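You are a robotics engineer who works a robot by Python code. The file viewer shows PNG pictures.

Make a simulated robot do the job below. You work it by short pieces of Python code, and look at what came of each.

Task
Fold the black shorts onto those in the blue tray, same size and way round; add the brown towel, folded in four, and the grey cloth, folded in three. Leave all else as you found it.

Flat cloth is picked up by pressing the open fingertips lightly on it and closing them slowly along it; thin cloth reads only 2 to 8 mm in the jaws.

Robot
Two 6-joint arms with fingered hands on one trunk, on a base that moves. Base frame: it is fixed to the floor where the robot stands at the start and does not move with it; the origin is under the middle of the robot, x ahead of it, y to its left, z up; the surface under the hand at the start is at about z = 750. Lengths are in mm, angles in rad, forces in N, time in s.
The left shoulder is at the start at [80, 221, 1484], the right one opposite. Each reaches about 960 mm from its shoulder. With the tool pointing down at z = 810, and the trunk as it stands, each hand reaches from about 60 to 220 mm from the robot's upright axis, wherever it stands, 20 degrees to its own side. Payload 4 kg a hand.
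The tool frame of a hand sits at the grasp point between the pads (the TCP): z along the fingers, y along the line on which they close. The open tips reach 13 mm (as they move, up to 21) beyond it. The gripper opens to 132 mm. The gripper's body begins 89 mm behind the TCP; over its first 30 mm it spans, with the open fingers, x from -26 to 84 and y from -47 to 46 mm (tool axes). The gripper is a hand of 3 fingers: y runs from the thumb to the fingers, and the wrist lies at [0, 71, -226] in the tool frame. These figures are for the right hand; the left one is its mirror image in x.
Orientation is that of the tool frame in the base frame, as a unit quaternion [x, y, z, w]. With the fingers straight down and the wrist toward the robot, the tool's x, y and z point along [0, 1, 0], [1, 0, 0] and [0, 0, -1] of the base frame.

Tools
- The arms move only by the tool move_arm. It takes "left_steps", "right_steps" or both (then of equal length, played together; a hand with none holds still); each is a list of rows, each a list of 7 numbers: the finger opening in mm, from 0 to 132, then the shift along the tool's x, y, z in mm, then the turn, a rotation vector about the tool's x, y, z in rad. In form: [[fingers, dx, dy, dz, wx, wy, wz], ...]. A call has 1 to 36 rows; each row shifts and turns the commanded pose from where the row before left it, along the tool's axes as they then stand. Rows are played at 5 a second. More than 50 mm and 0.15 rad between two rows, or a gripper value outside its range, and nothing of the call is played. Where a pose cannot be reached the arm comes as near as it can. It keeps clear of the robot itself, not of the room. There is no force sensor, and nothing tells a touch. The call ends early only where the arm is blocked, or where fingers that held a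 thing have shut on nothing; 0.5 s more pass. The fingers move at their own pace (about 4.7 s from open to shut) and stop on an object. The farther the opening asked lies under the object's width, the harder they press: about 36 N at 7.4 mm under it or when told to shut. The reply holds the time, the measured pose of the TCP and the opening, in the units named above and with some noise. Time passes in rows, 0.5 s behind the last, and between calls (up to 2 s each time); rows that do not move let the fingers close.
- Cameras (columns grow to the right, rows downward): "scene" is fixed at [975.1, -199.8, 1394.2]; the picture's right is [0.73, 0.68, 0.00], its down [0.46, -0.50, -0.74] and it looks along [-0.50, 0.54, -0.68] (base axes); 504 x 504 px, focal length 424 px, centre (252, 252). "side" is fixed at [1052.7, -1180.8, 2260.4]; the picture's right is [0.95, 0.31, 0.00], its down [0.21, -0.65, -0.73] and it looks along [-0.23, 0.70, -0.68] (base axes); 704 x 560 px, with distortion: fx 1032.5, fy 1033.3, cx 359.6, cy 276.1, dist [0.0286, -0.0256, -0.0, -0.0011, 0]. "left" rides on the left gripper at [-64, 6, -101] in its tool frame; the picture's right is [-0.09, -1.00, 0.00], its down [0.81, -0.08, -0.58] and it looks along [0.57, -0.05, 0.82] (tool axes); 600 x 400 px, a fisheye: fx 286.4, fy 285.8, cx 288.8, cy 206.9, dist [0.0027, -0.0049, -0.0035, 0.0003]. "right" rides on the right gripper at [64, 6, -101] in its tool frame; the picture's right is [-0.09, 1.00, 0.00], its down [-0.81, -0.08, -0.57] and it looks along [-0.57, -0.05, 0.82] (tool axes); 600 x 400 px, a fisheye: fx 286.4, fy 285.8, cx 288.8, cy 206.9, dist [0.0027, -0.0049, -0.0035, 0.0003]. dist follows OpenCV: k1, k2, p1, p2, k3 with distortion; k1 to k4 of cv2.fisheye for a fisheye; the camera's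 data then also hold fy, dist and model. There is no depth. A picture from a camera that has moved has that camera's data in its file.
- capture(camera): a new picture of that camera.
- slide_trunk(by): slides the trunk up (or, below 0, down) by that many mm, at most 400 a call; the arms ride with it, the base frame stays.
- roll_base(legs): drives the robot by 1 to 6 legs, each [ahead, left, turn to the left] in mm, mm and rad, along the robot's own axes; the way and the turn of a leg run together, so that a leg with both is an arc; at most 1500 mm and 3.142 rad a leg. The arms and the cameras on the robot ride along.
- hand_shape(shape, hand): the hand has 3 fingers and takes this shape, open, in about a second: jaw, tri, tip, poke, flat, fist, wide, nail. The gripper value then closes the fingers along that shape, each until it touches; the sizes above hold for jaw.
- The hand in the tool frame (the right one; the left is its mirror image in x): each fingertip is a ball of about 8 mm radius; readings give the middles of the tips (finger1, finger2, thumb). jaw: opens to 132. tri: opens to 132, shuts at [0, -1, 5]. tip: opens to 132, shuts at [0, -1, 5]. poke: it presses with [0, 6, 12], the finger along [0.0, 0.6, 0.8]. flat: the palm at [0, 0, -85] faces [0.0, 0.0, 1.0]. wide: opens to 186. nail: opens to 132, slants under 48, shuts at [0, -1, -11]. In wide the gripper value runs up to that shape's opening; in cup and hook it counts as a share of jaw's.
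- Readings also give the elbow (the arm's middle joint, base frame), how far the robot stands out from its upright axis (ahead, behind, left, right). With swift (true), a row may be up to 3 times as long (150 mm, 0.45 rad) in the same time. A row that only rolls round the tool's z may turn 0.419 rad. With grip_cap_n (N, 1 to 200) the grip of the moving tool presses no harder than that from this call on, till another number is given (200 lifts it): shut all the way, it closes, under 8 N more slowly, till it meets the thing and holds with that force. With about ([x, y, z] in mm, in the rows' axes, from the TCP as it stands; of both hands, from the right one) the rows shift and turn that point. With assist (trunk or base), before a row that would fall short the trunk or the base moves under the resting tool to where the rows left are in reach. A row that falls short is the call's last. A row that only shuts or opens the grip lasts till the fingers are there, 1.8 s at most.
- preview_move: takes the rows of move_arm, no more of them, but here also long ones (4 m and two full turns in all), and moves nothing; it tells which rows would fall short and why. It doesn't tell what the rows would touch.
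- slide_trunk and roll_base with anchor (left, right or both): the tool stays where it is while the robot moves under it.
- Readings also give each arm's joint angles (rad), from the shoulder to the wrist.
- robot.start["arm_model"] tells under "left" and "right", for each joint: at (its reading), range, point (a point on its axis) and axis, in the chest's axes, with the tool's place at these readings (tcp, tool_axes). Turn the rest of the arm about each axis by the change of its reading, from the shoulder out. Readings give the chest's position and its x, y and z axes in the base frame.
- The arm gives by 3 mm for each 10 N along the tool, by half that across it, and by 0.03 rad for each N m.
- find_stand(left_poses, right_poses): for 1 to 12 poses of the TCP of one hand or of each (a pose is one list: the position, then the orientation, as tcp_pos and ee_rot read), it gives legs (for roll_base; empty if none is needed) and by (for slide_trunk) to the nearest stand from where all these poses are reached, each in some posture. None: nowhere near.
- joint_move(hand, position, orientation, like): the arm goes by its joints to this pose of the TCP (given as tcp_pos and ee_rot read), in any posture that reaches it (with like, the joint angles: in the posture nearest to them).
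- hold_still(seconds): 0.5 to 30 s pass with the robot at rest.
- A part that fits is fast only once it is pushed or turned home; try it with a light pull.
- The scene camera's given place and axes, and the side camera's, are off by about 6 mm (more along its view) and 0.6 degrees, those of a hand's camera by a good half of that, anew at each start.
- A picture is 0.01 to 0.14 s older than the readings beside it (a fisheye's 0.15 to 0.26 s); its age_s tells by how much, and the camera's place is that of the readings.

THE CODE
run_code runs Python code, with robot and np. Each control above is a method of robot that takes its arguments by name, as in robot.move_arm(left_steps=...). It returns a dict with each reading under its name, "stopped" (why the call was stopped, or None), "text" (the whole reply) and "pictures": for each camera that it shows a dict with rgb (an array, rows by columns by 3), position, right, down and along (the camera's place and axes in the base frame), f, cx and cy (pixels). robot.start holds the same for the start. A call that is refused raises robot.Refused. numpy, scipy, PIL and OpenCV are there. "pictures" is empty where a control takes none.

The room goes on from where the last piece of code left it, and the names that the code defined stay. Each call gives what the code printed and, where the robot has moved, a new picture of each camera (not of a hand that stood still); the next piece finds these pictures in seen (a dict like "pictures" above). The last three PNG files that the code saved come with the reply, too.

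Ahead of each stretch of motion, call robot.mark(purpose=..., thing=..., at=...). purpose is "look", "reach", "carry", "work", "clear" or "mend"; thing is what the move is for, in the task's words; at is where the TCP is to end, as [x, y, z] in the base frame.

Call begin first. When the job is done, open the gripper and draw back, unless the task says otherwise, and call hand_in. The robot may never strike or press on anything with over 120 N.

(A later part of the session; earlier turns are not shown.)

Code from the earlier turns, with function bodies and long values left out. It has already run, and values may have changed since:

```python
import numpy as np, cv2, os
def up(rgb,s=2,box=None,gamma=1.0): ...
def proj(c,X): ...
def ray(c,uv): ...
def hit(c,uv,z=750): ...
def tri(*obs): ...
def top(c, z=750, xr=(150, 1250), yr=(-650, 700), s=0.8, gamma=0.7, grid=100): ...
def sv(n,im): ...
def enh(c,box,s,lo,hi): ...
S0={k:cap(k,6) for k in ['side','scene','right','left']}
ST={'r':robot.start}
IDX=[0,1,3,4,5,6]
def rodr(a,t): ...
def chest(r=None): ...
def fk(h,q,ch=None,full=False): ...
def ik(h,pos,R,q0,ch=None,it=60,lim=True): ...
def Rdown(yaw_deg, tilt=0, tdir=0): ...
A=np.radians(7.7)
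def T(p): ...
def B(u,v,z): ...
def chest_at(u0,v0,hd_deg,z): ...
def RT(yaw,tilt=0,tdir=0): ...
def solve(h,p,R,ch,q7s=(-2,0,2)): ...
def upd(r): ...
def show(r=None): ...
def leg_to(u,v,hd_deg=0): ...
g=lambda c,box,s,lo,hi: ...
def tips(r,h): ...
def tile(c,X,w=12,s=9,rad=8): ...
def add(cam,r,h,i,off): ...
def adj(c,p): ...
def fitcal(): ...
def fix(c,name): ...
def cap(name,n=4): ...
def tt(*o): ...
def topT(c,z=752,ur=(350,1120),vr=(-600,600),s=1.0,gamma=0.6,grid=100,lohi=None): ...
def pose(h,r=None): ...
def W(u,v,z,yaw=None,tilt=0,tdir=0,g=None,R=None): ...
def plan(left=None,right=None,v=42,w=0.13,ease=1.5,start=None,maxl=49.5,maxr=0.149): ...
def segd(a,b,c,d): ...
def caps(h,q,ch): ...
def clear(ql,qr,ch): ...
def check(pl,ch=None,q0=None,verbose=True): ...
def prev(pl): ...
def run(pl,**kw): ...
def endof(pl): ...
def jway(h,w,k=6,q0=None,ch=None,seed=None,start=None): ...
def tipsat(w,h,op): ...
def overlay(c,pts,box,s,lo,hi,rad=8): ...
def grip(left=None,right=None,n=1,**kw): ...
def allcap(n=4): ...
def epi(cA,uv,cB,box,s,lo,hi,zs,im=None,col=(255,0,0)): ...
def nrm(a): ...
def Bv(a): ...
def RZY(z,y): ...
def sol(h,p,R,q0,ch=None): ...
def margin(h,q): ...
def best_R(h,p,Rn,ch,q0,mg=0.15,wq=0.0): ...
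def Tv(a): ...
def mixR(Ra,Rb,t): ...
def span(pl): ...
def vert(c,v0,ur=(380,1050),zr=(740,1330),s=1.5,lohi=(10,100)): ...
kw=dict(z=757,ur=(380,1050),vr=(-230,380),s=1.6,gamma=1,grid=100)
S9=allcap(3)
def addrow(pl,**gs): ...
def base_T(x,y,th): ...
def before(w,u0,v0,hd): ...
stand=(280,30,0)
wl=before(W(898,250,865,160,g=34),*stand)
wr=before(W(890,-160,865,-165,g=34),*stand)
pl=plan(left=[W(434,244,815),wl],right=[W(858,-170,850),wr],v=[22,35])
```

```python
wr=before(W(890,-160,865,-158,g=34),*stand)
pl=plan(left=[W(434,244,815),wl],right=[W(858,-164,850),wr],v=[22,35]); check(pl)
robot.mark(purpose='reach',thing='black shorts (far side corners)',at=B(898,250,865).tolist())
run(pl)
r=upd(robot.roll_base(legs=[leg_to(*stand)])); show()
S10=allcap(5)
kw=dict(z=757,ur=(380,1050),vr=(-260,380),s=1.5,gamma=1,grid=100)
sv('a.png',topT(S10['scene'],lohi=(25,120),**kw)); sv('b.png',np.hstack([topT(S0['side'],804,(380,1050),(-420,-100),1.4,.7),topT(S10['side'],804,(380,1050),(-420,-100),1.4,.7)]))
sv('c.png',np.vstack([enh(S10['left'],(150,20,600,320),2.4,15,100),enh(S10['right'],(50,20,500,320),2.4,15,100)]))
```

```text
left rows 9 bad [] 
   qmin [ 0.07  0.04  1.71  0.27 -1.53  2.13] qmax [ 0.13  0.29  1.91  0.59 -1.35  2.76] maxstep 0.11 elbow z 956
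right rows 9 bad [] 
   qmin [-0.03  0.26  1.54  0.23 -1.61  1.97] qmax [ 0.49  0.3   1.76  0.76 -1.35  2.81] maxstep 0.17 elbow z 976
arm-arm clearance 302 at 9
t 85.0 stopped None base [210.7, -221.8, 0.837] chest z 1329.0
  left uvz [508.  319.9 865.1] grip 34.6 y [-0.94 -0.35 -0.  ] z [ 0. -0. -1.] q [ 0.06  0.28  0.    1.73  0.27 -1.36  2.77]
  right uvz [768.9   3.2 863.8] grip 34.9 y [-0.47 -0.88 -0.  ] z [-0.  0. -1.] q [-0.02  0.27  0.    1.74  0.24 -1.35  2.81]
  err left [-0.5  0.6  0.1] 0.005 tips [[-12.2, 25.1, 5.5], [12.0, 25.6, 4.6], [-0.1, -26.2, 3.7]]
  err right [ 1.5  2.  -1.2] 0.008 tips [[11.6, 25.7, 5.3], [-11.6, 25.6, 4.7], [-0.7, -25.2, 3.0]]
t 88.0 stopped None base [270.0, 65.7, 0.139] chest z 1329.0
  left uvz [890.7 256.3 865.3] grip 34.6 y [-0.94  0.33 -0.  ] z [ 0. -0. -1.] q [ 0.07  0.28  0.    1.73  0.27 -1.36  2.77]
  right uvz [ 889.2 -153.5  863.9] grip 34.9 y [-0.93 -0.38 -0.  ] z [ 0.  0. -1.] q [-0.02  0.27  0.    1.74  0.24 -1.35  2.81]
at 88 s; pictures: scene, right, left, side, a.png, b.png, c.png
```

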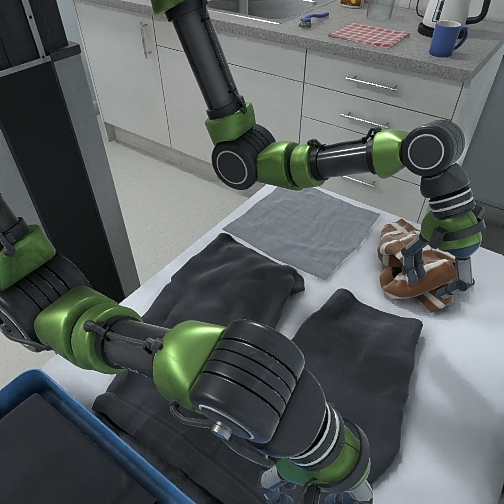

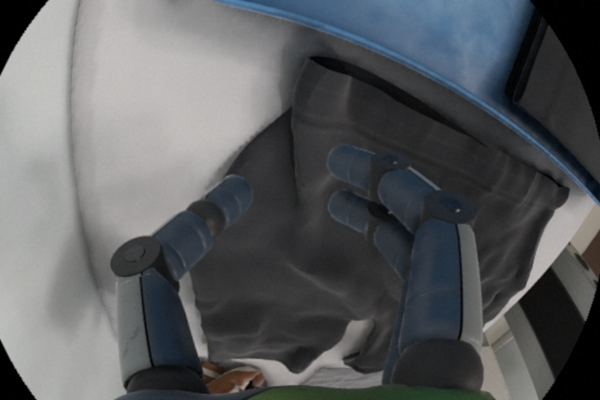

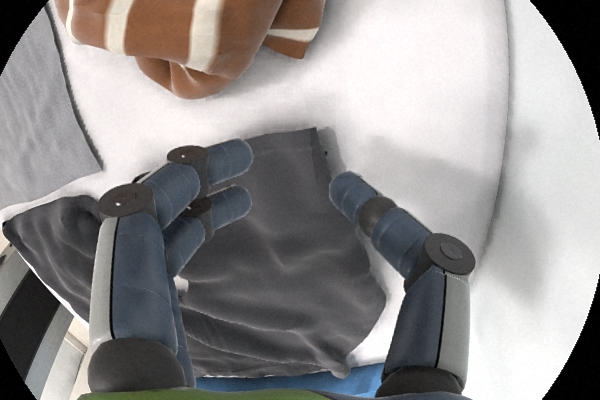

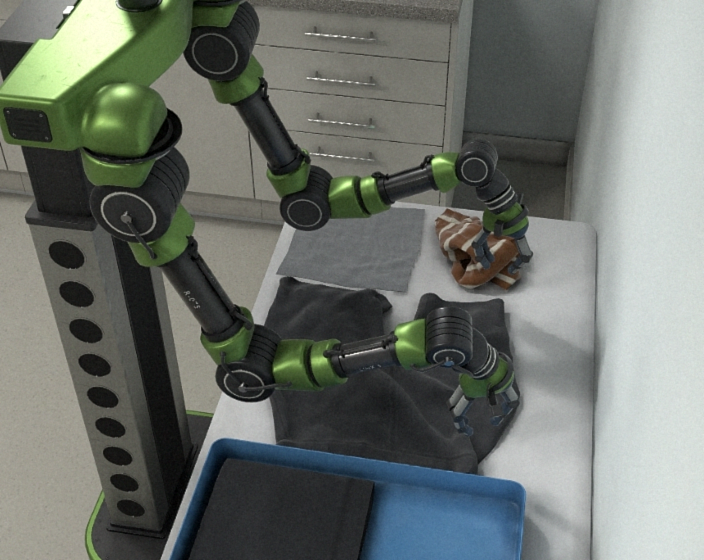

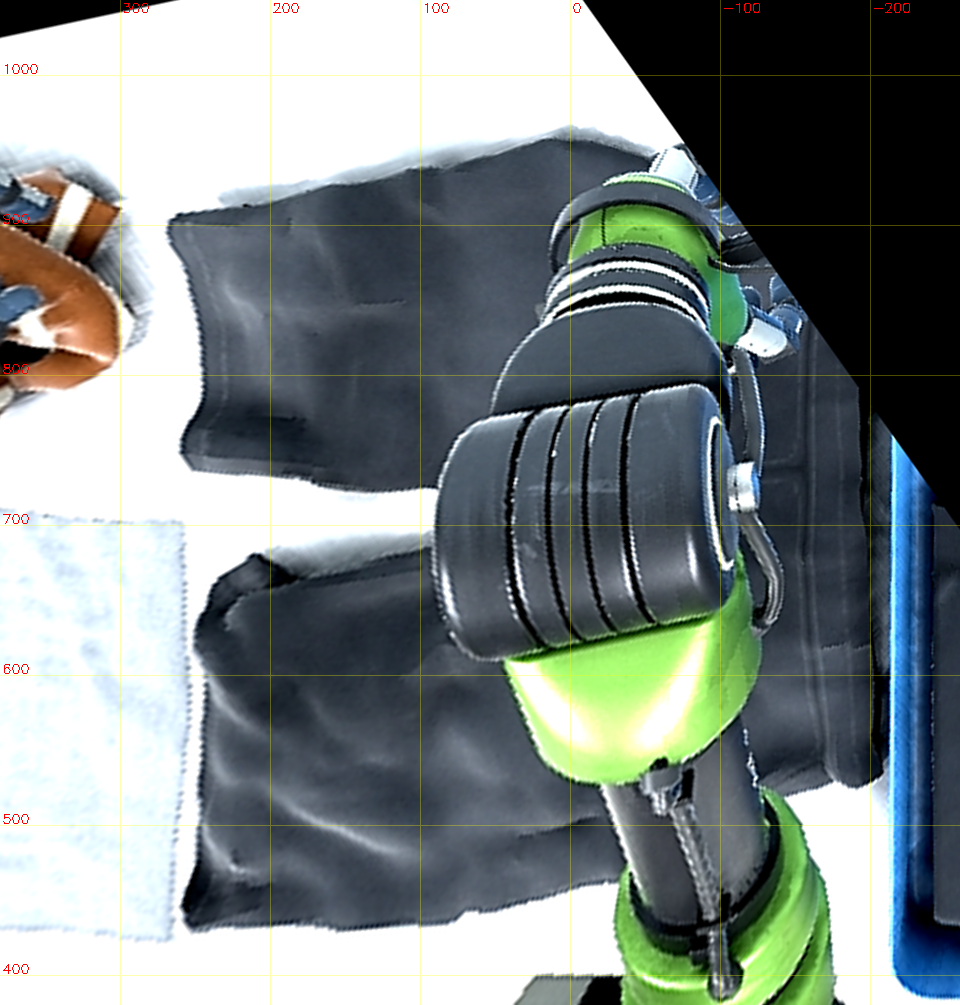

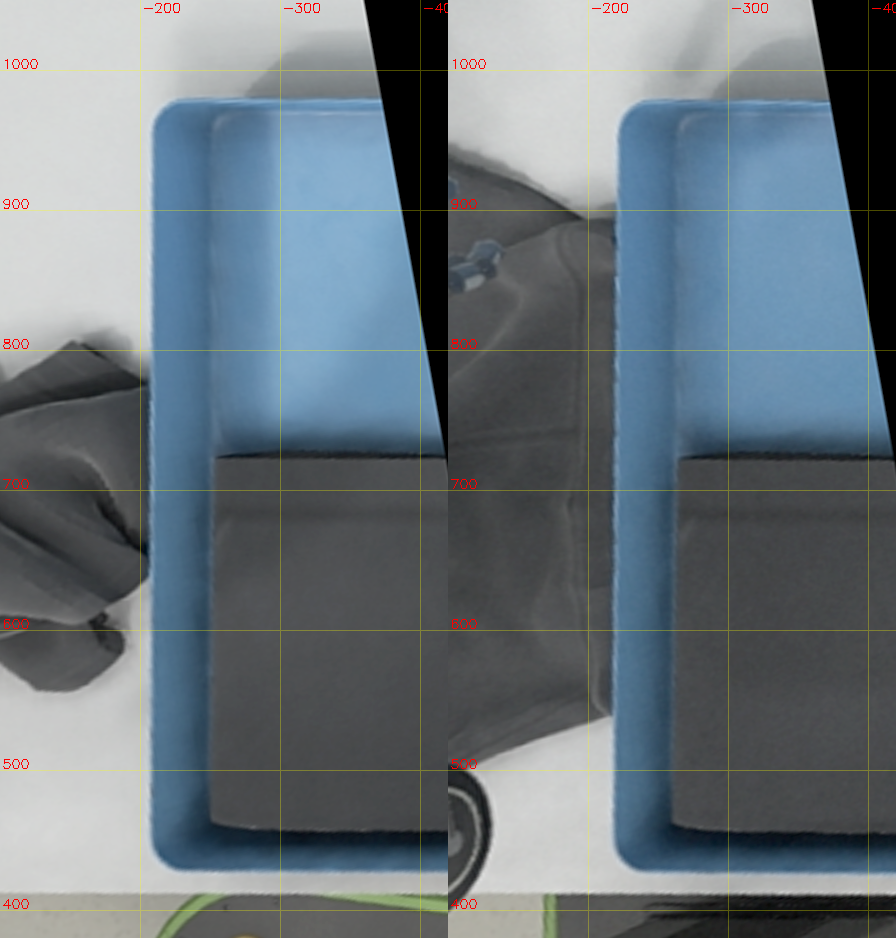

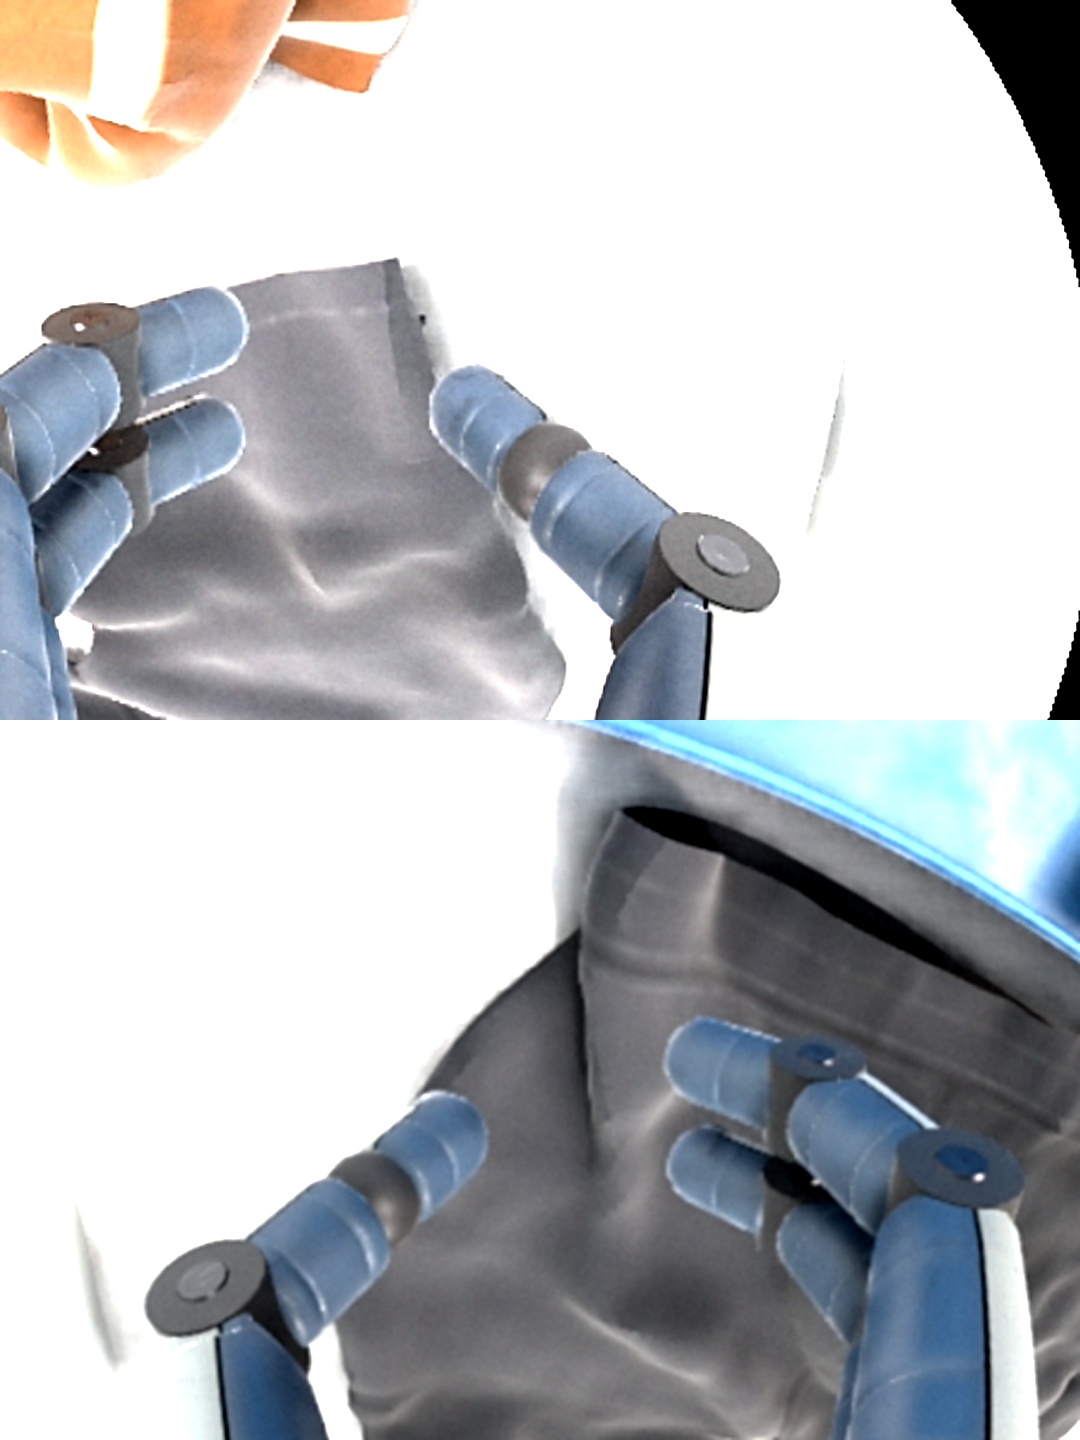

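```python
r10,l10,s10,d10=[S10[k] for k in ['right','left','scene','side']]
print('waist corner',[T(hit(r10,(309.6,57.5),z)) for z in (755,765)],'junction',[T(hit(r10,(291.7,107.5),z)) for z in (755,765)],tt((r10,(291.7,107.5)),(d10,(478,463))))
print('hem corner',tt((l10,(316,128)),(s10,(422,320)),(d10,(502,298.5))))
print('rim',tt((r10,(511,96)),(d10,(375,481))), T(hit(r10,(400,57),804)))
wl=W(908,238,766,165); wr=W(893,-175,766,-163,8,-90)
sv('a.png',np.hstack([overlay(l10,tipsat(wl,'left',34),(220,80,400,260),4,15,100),overlay(r10,tipsat(wr,'right',34),(220,0,400,180),4,15,100)]))
ch=chest()
for u,z in [(965,766),(900,920),(700,1000),(520,900),(445,785)]:
    for tl in (0,-20):
        q=sol('left',B(u,240,z),RT(163,abs(tl),180),ST['r']['left_joint angles']); print('L',u,z,tl,None if q is None else (q[IDX].round(2),T(fk('left',q,ch,True)[2][2])))
for u,z in [(893,766),(720,920),(540,790)]:
    q=sol('right',B(u,-175,z),RT(-162,8,-90),ST['r']['right_joint angles']); print('R',u,z,None if q is None else q[IDX].round(2))
```

```text
waist corner [array([ 888.9, -201.3,  755. ]), array([ 889.8, -202. ,  765. ])] junction [array([ 889.7, -161.2,  755. ]), array([ 890.6, -163.8,  765. ])] (array([ 892.6, -164.1,  764.3]), array([2.1, 2.1]))
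hem corner (array([906. , 251. , 778.2]), array([2.8, 1.4, 1.8]))
rim (array([ 723.3, -243.1,  771. ]), array([3.2, 3.2])) [ 845.9 -223.8  804. ]
L 965 766 0 (array([ 0.02,  0.46,  1.17,  0.25, -0.97,  2.75]), array([ 553.9,  251.1, 1010. ]))
L 965 766 -20 (array([ 0.02,  0.79,  0.62,  0.22, -1.1 ,  2.79]), array([ 647. ,  252.5, 1092.5]))
L 900 920 0 (array([ 0.03,  0.37,  1.77,  0.21, -1.47,  2.87]), array([524. , 251. , 993.2]))
L 900 920 -20 (array([ 0.02,  0.58,  1.46,  0.2 , -1.71,  2.91]), array([ 590.8,  252. , 1036.3]))
L 700 1000 0 (array([ 0.05,  0.07,  2.51,  0.24, -1.9 ,  2.95]), array([416.5, 249.1, 957.9]))
L 700 1000 -20 None
L 520 900 0 None
L 520 900 -20 None
L 445 785 0 (array([ 0.57, -1.03,  2.44,  0.62, -1.01,  2.03]), array([ 100.4,   79.8, 1105. ]))
L 445 785 -20 (array([ 0.14, -0.78,  2.42,  0.24, -1.34,  2.71]), array([ 118.6,  211. , 1037.3]))
R 893 766 [-0.06  0.24  1.49  0.06 -1.07  2.84]
R 720 920 [-0.1  -0.07  2.35  0.02 -1.62  2.89]
R 540 790 None
at 88 s; pictures: a.png
```

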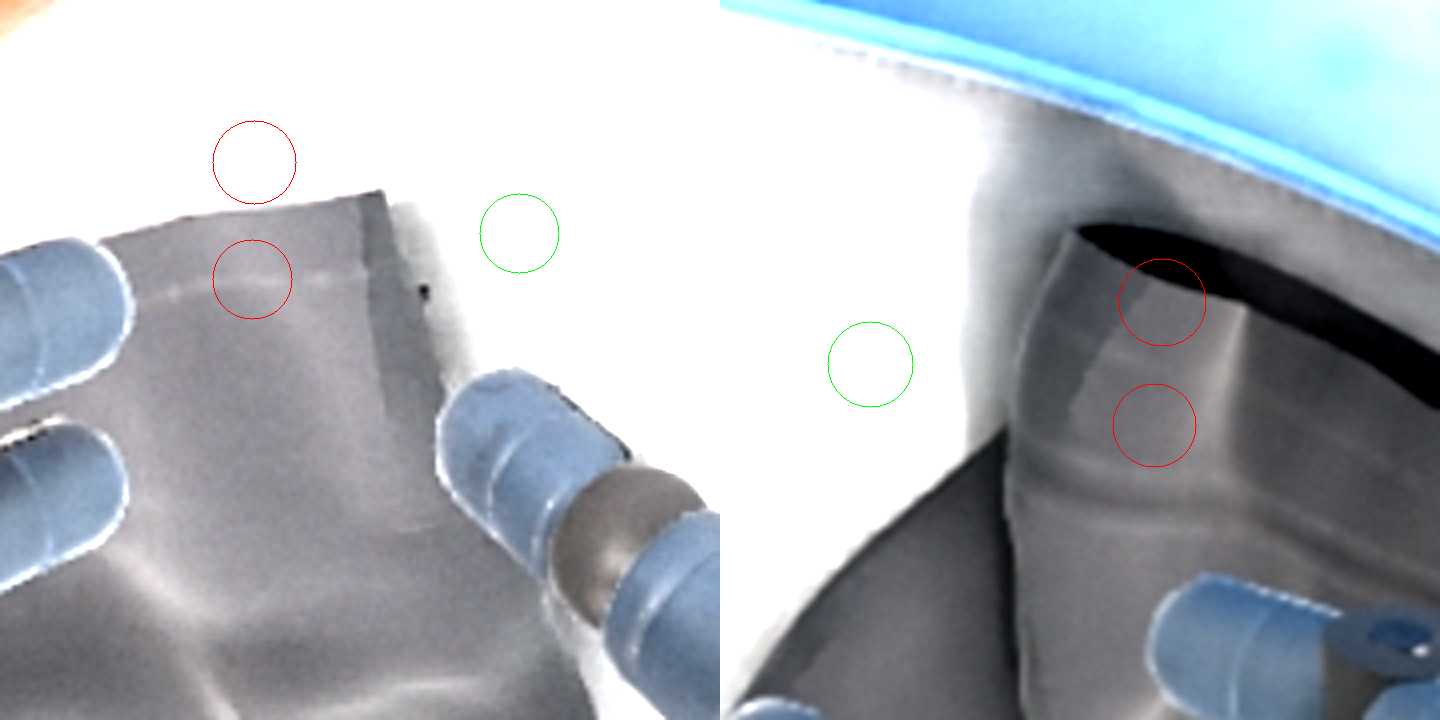

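```python
robot.mark(purpose='reach',thing='black shorts (far waist corner and far hem edge)',at=B(891,-174,765).tolist())
pl=plan(left=[W(907,226,805,166),W(907,224,772,166)],right=[W(891,-170,800,-163,8,-90),W(891,-174,765.5,-163,8,-90)],v=[28,12]); check(pl); run(pl)
c1=cap('left',1);c2=cap('right',1)
grip(left=0,right=0)
sv('a.png',np.hstack([enh(c1,(170,40,430,300),2.6,15,100),enh(c2,(170,40,430,300),2.6,10,80)]))
sv('b.png',np.hstack([enh(cap('left',2),(170,40,430,300),2.6,15,100),enh(cap('right',2),(170,40,430,300),2.6,10,80)]))
```

```text
left rows 7 bad [] 
   qmin [-0.02  0.28  1.45  0.17 -1.36  2.76] qmax [ 0.07  0.29  1.71  0.27 -1.05  2.88] maxstep 0.09 elbow z 980
right rows 7 bad [] 
   qmin [-0.07  0.23  1.5   0.03 -1.34  2.81] qmax [-0.03  0.28  1.72  0.23 -1.07  2.87] maxstep 0.08 elbow z 973
arm-arm clearance 277 at 4
t 90.7 stopped None base [270.0, 65.7, 0.139] chest z 1329.1
  left uvz [907.9 223.3 771.7] grip 34.2 y [-0.97  0.24 -0.  ] z [ 0.  0. -1.] q [-0.02  0.27  0.    1.47  0.17 -1.06  2.88]
  right uvz [ 891.  -173.7  767.2] grip 34.6 y [-0.96 -0.29  0.04] z [ 0.   -0.14 -0.99] q [-0.06  0.23  0.    1.52  0.04 -1.08  2.85]
  err left [ 0.9 -0.7 -0.3] 0.004 tips [[-12.2, 25.1, 5.5], [12.3, 26.1, 6.2], [-0.1, -26.2, 3.7]]
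  err right [-0.   0.3  1.7] 0.003 tips [[11.6, 25.7, 5.3], [-11.6, 25.6, 4.7], [-0.7, -25.2, 3.0]]
t 93.3 stopped None base [270.0, 65.7, 0.139] chest z 1329.0
  left uvz [907.5 222.8 772.6] grip 0.0 y [-0.97  0.24 -0.  ] z [ 0.  0. -1.] q [-0.02  0.27  0.    1.47  0.16 -1.06  2.88]
  right uvz [ 891.  -174.1  766.9] grip 0.0 y [-0.96 -0.29  0.04] z [ 0.   -0.14 -0.99] q [-0.06  0.23  0.    1.52  0.04 -1.08  2.85]
  tips [[[-12.6, 5.5, 4.1], [12.5, 5.1, 6.3], [-0.7, -7.7, 5.5]], [[12.0, 5.6, 6.3], [-11.6, 6.8, 3.6], [0.5, -6.5, 4.4]]]
at 93 s; pictures: scene, right, left, side, a.png, b.png
```

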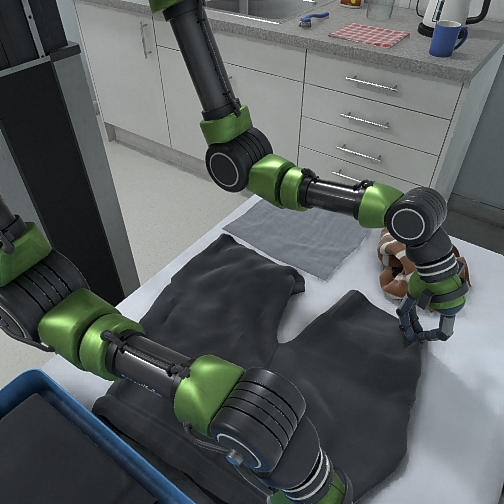

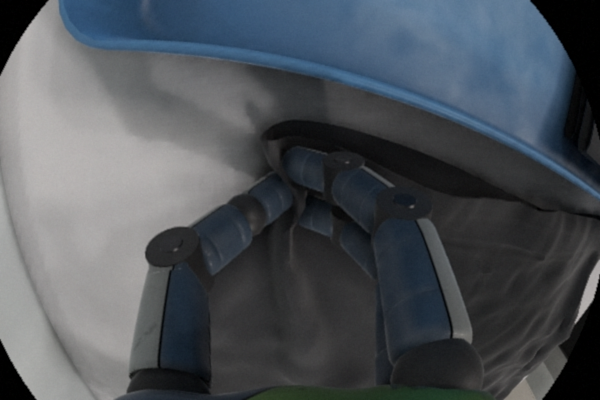

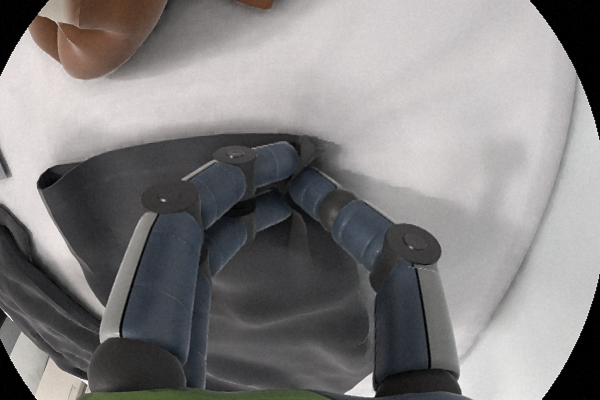

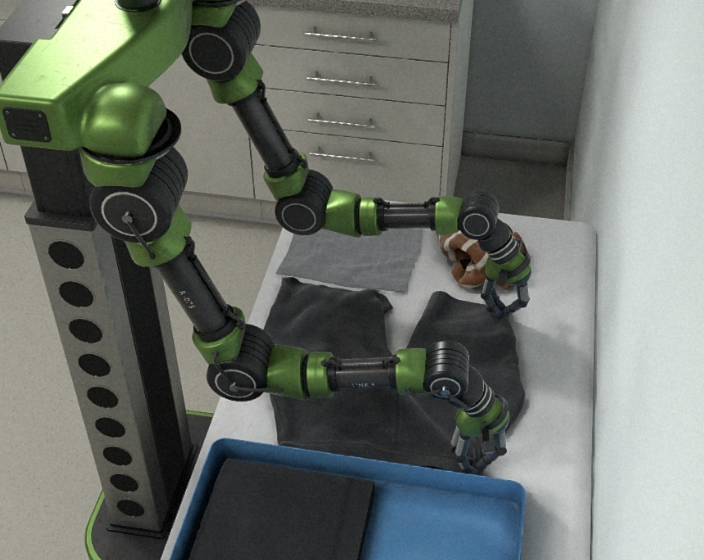

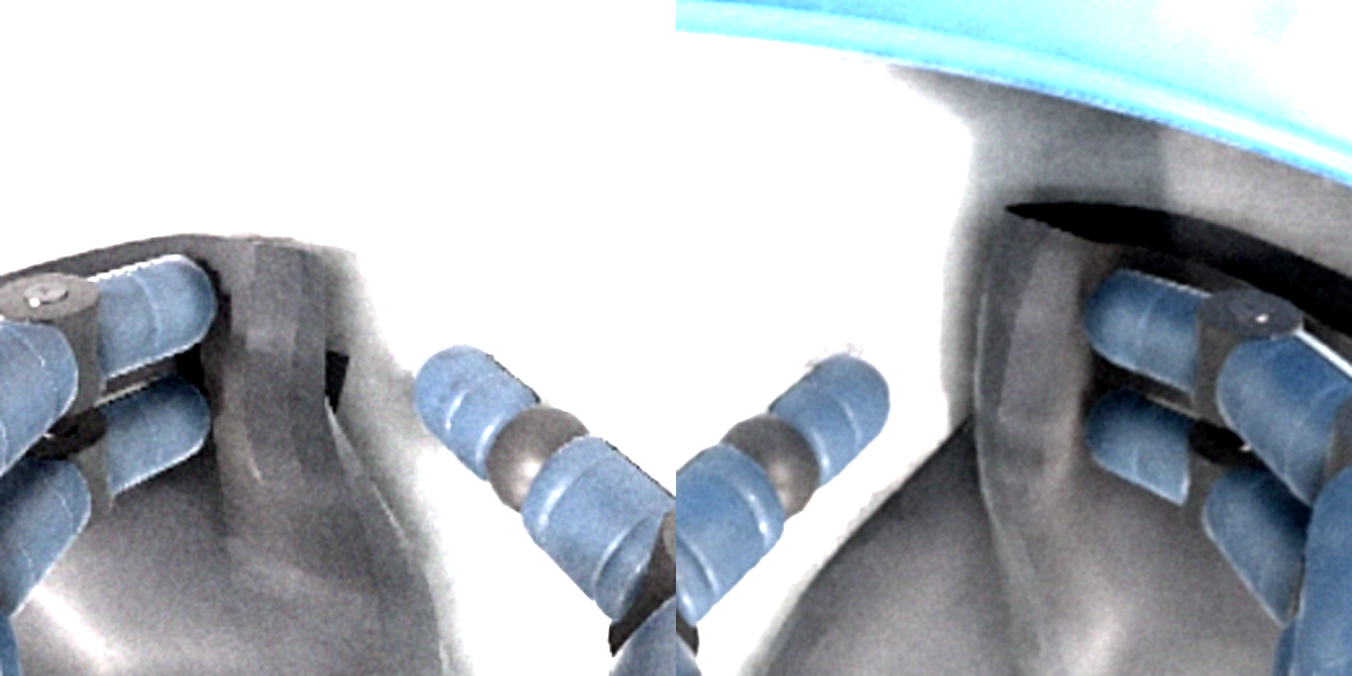

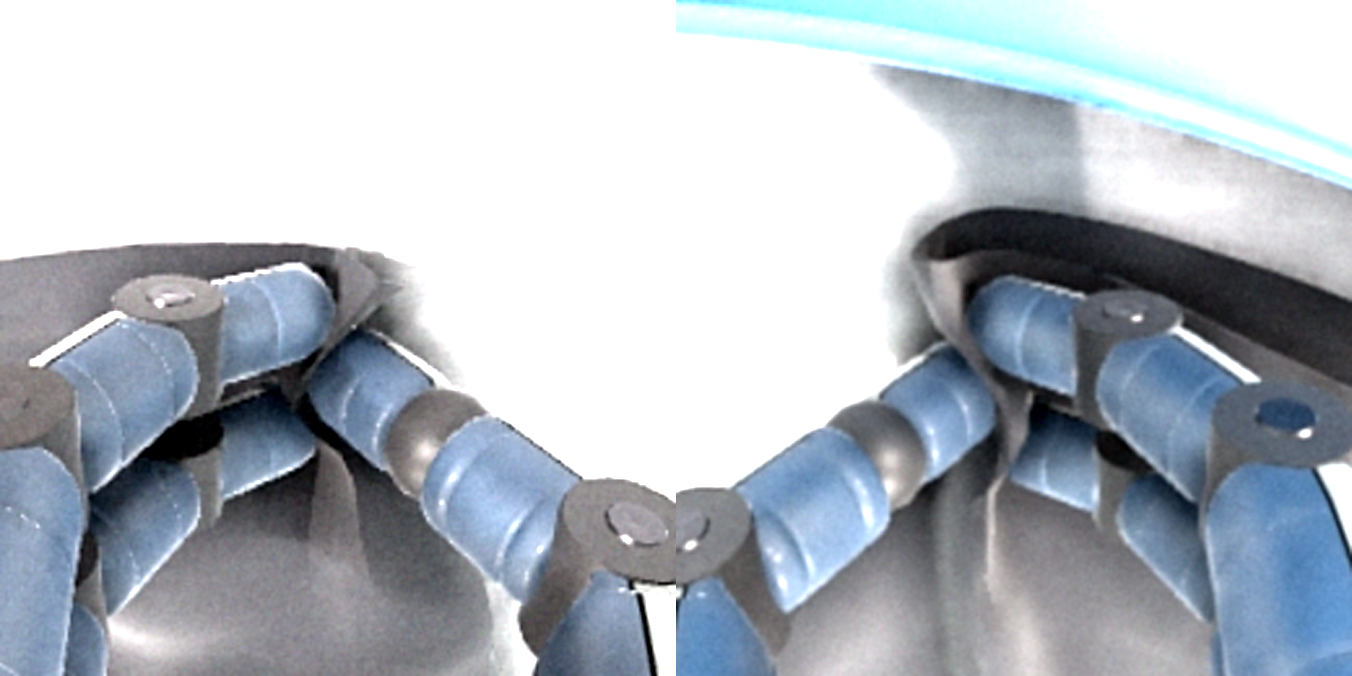

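```python
robot.mark(purpose='work',thing='black shorts (fold leg on leg)',at=B(860,222,900).tolist())
pl=plan(left=[W(895,223,835,165),W(855,222,900,164)],right=[W(880,-172,820,-162,6,-90),W(848,-170,862,-161,4,-90)],v=22); check(pl); run(pl)
S11=allcap(3)
sv('a.png',enh(S11['scene'],(290,230,504,504),4,15,110)); sv('b.png',enh(S11['side'],(390,230,560,490),4.2,10,90))
```

```text
left rows 8 bad [] 
   qmin [-0.02  0.24  1.45  0.17 -1.46  2.88] qmax [-0.01  0.28  1.9   0.17 -1.05  2.91] maxstep 0.07 elbow z 974
right rows 8 bad [] 
   qmin [-0.06  0.18  1.5   0.04 -1.38  2.85] qmax [-0.04  0.23  1.87  0.13 -1.07  2.86] maxstep 0.06 elbow z 967
arm-arm clearance 277 at 0
t 95.4 stopped None base [270.0, 65.7, 0.139] chest z 1329.0
  left uvz [854.8 222.  899.2] grip 0.0 y [-0.96  0.28 -0.  ] z [ 0. -0. -1.] q [-0.02  0.23  0.    1.92  0.17 -1.46  2.92]
  right uvz [ 847.9 -169.7  860.4] grip 0.0 y [-0.95 -0.32  0.03] z [-0.   -0.07 -1.  ] q [-0.04  0.17  0.    1.88  0.13 -1.38  2.85]
  err left [-0.2 -0.  -0.8] 0.003 tips [[-12.6, 5.5, 4.1], [12.5, 5.1, 6.3], [-0.7, -7.7, 5.5]]
  err right [-0.1  0.3 -1.6] 0.005 tips [[12.0, 5.6, 6.3], [-11.6, 6.8, 3.6], [0.5, -6.5, 4.4]]
at 96 s; pictures: scene, right, left, side, a.png, b.png
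```

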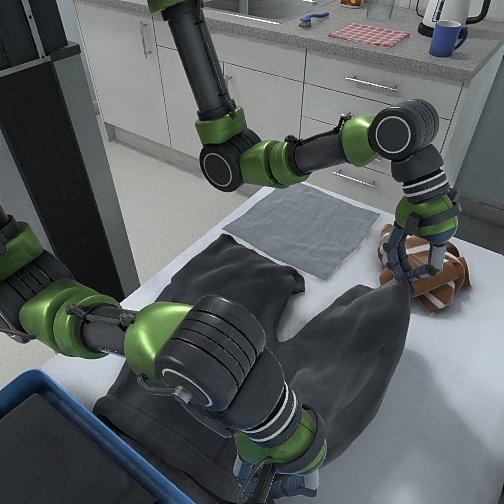

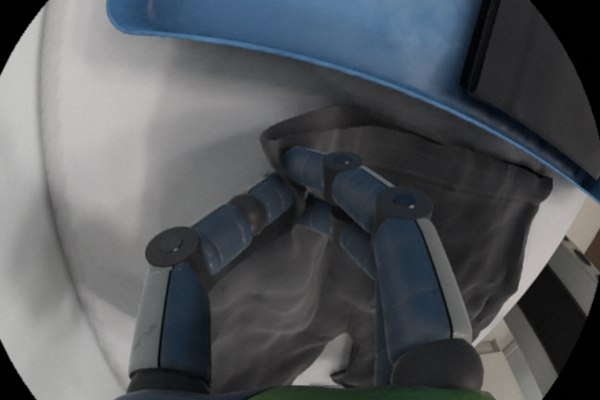

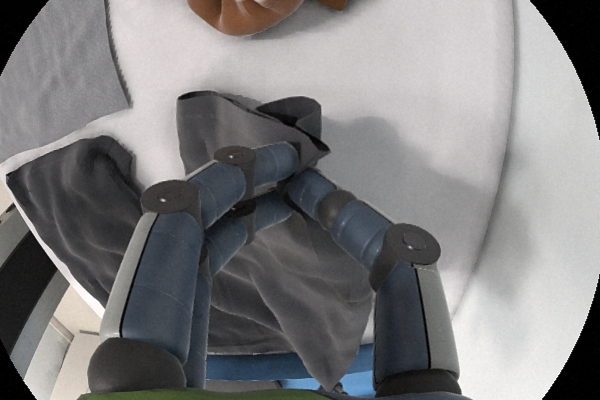

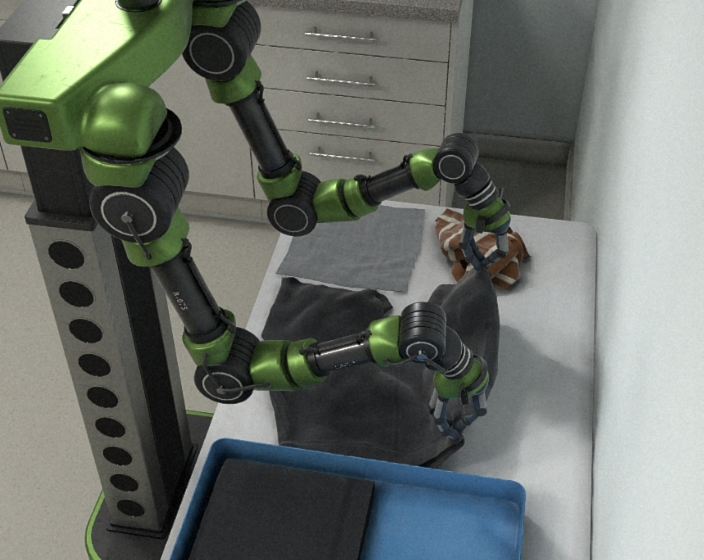

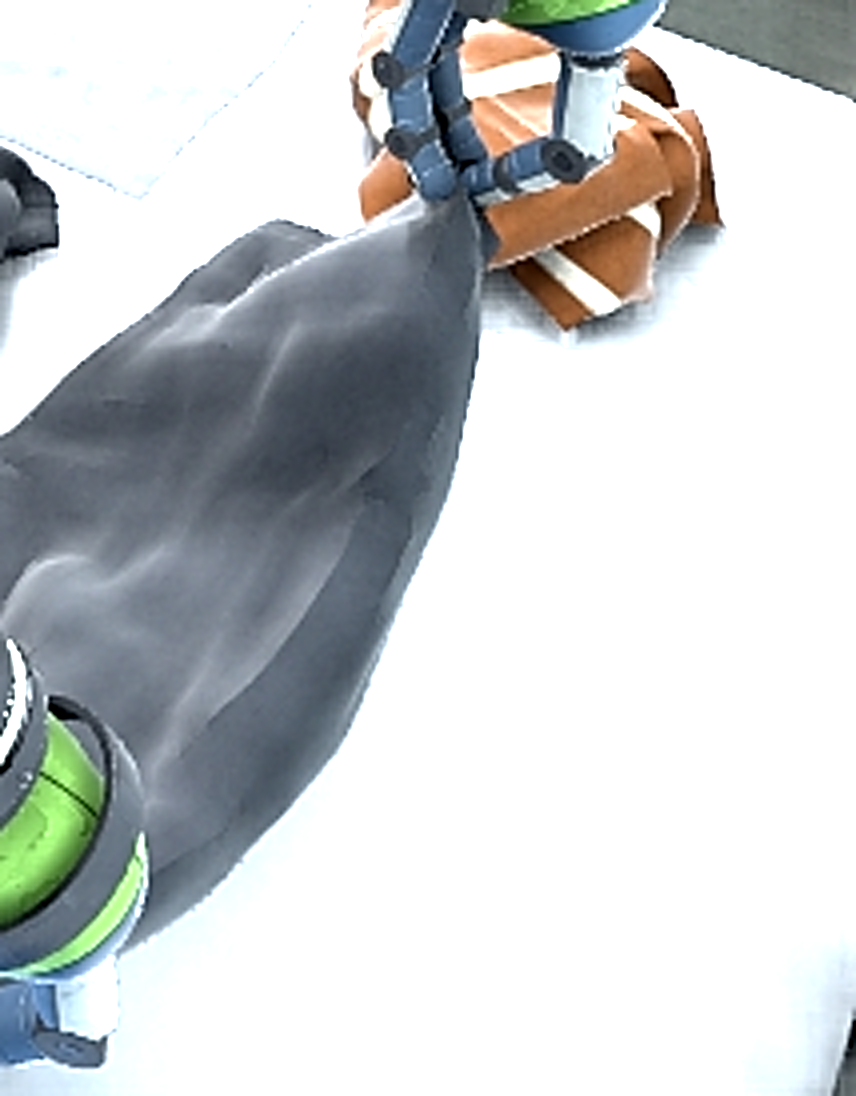

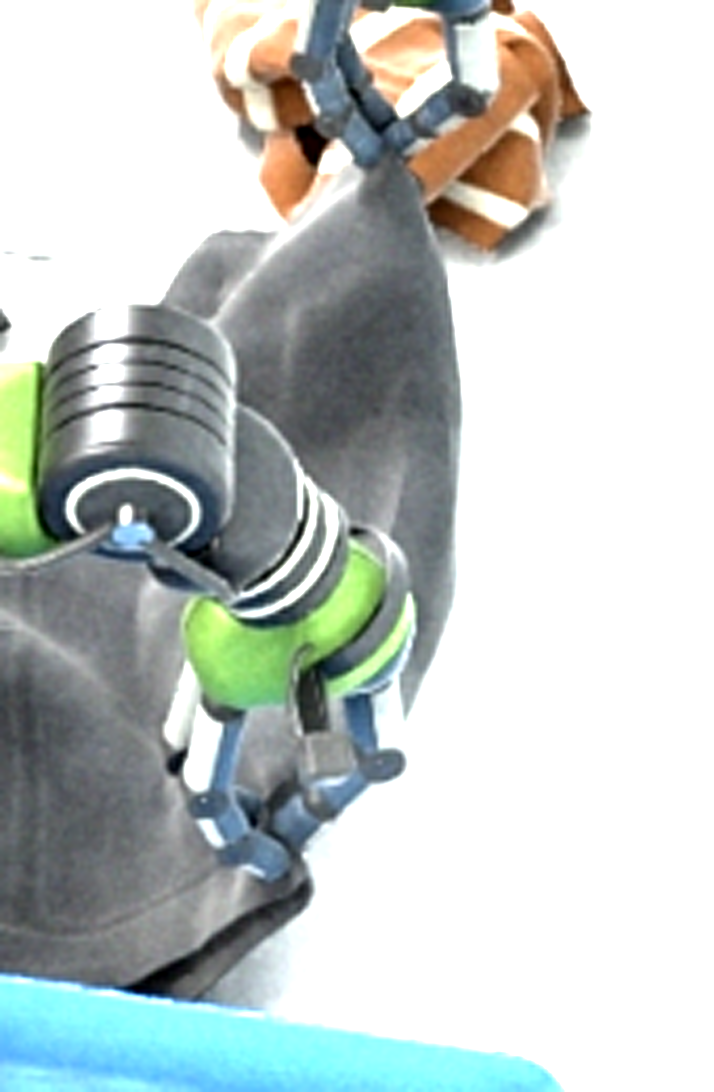

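```python
S11=allcap(6)
sv('a.png',enh(S11['left'],(160,70,380,250),5.5,20,110))
sv('b.png',enh(S11['right'],(200,80,580,400),3,15,100))
```

```text
at 96 s; pictures: a.png, b.png
```

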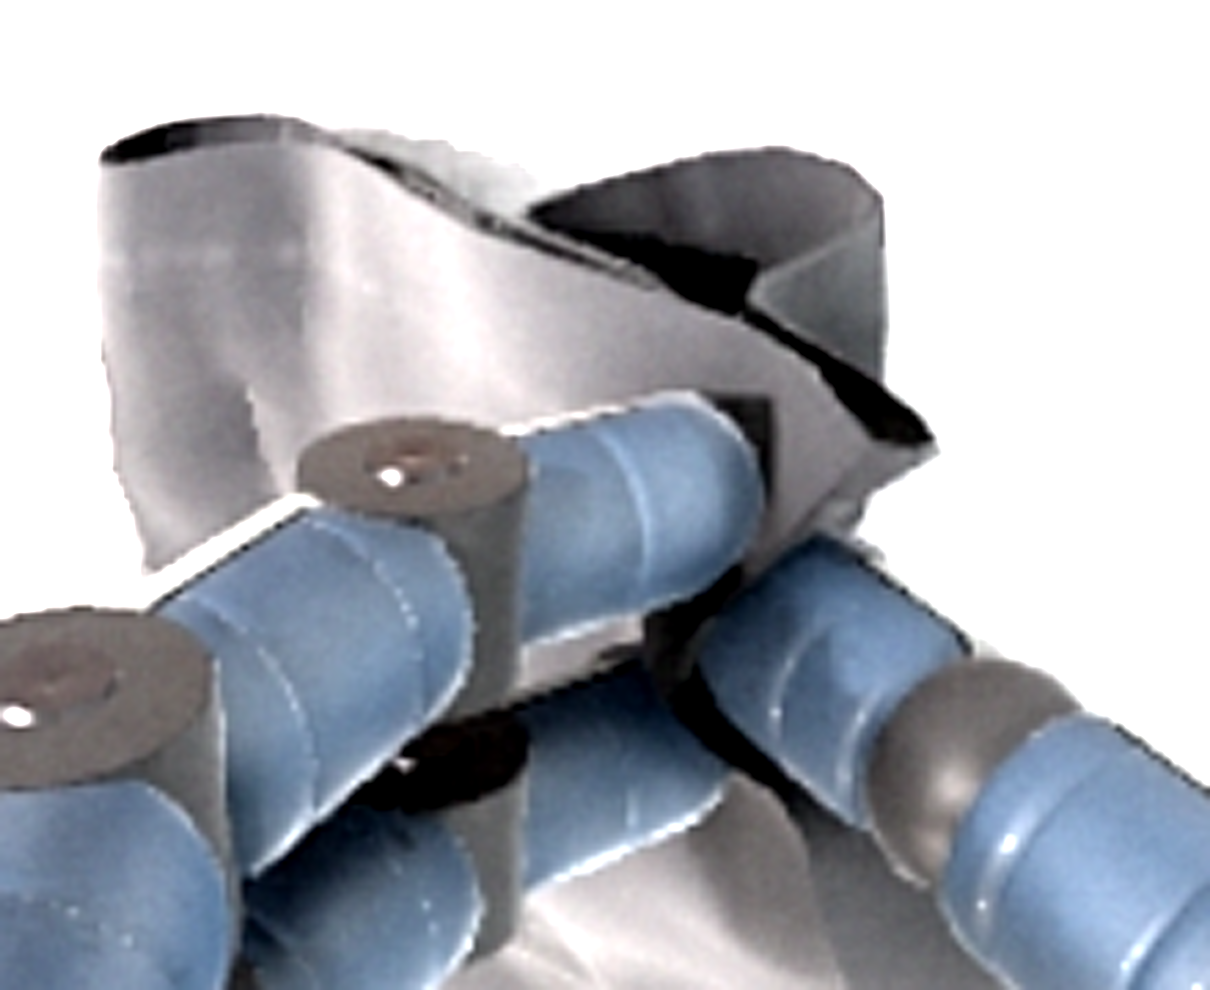

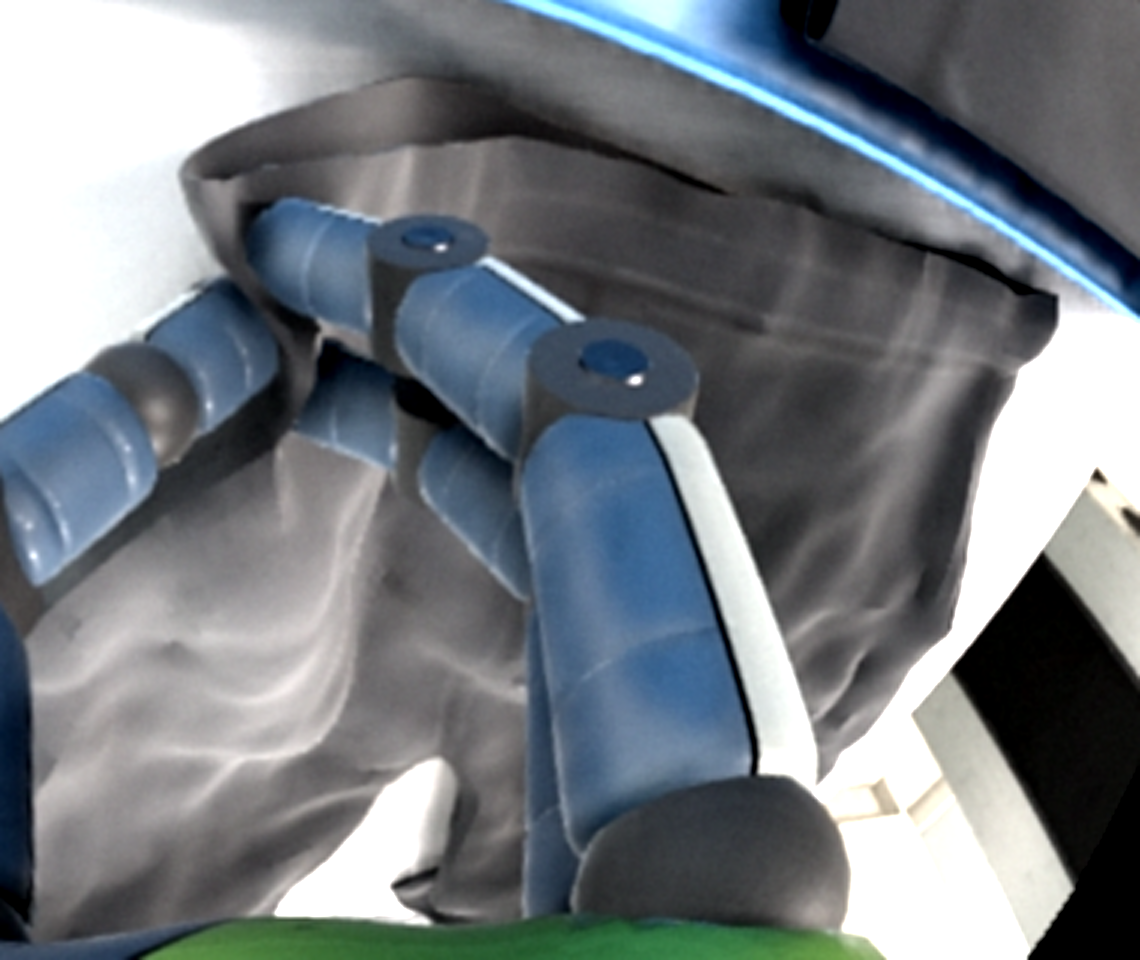

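```python
l11=S11['left']
for nm,uv in [('tip',(320,106)),('mid',(302,97)),('back',(256,108)),('valley',(296,124)),('pinch corner',(330,151)),('inner',(178.5,98.5))]:
    print(nm,[T(hit(l11,uv,z)).round().tolist() for z in (760,790,820,850,880)])
pl=plan(left=[W(890,222,862,164,15,0),W(900,222,822,164,30,0),W(876,222,795,164,35,0),W(852,222,782,164,35,0)],right=[W(860,-171,850),W(866,-172,838),W(866,-172,836),W(864,-172,836)],v=16); check(pl)
```

```text
tip [[881.0, 219.0, 760.0], [879.0, 227.0, 790.0], [878.0, 236.0, 820.0], [876.0, 244.0, 850.0], [874.0, 253.0, 880.0]]
mid [[867.0, 229.0, 760.0], [867.0, 236.0, 790.0], [867.0, 244.0, 820.0], [867.0, 251.0, 850.0], [867.0, 258.0, 880.0]]
back [[827.0, 227.0, 760.0], [832.0, 235.0, 790.0], [837.0, 242.0, 820.0], [842.0, 250.0, 850.0], [847.0, 257.0, 880.0]]
valley [[858.0, 206.0, 760.0], [859.0, 216.0, 790.0], [860.0, 226.0, 820.0], [861.0, 236.0, 850.0], [862.0, 246.0, 880.0]]
pinch corner [[884.0, 175.0, 760.0], [882.0, 189.0, 790.0], [880.0, 203.0, 820.0], [878.0, 217.0, 850.0], [876.0, 231.0, 880.0]]
inner [[762.0, 253.0, 760.0], [775.0, 257.0, 790.0], [788.0, 261.0, 820.0], [801.0, 265.0, 850.0], [814.0, 270.0, 880.0]]
left rows 12 bad [] 
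   qmin [-0.02 -0.18  1.77  0.18 -1.46  2.46] qmax [-0.01  0.23  1.9   0.5  -0.35  2.91] maxstep 0.17 elbow z 953
right rows 12 bad [] 
   qmin [-0.04  0.18  1.75  0.13 -1.38  2.83] qmax [-0.03  0.2   1.86  0.13 -1.3   2.85] maxstep 0.02 elbow z 966
arm-arm clearance 286 at 3
at 96 s; pictures: none, as the robot has not moved
```

```python
pl=plan(left=[W(886,222,864,164,10,0),W(896,222,824,164,20,0),W(874,222,796,164,22,0),W(850,222,782,164,22,0)],right=[W(860,-171,850),W(866,-172,838),W(866,-172,836),W(864,-172,836)],v=16); check(pl)
robot.mark(purpose='work',thing='black shorts (lay the tucked hem corner outward)',at=B(850,222,782).tolist())
run(pl)
S12=allcap(3)
sv('a.png',enh(S12['left'],(100,60,500,360),3,20,110)); sv('b.png',enh(S12['scene'],(290,250,470,450),5,15,110))
```

```text
left rows 11 bad [] 
   qmin [-0.02 -0.09  1.77  0.18 -1.46  2.72] qmax [-0.01  0.23  1.9   0.27 -0.67  2.91] maxstep 0.13 elbow z 953
right rows 11 bad [] 
   qmin [-0.04  0.18  1.75  0.13 -1.38  2.83] qmax [-0.03  0.2   1.86  0.13 -1.3   2.85] maxstep 0.02 elbow z 966
arm-arm clearance 286 at 3
t 98.3 stopped None base [270.0, 65.8, 0.139] chest z 1329.1
  left uvz [850.4 222.3 782.6] grip 0.0 y [-0.89  0.27 -0.36] z [ 0.37  0.   -0.93] q [-0.02 -0.1   0.    1.82  0.26 -0.67  2.73]
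  right uvz [ 864.6 -172.   836.7] grip 0.0 y [-0.95 -0.32  0.03] z [-0.   -0.07 -1.  ] q [-0.03  0.19  0.    1.78  0.14 -1.3   2.83]
  err left [0.4 0.3 0.6] 0.002 tips [[-12.6, 5.5, 4.1], [12.5, 5.0, 4.6], [-0.5, -6.9, 5.3]]
  err right [0.6 0.  0.7] 0.001 tips [[12.0, 5.6, 6.3], [-11.6, 6.8, 3.6], [0.5, -6.5, 4.4]]
at 98 s; pictures: scene, right, left, side, a.png, b.png
```

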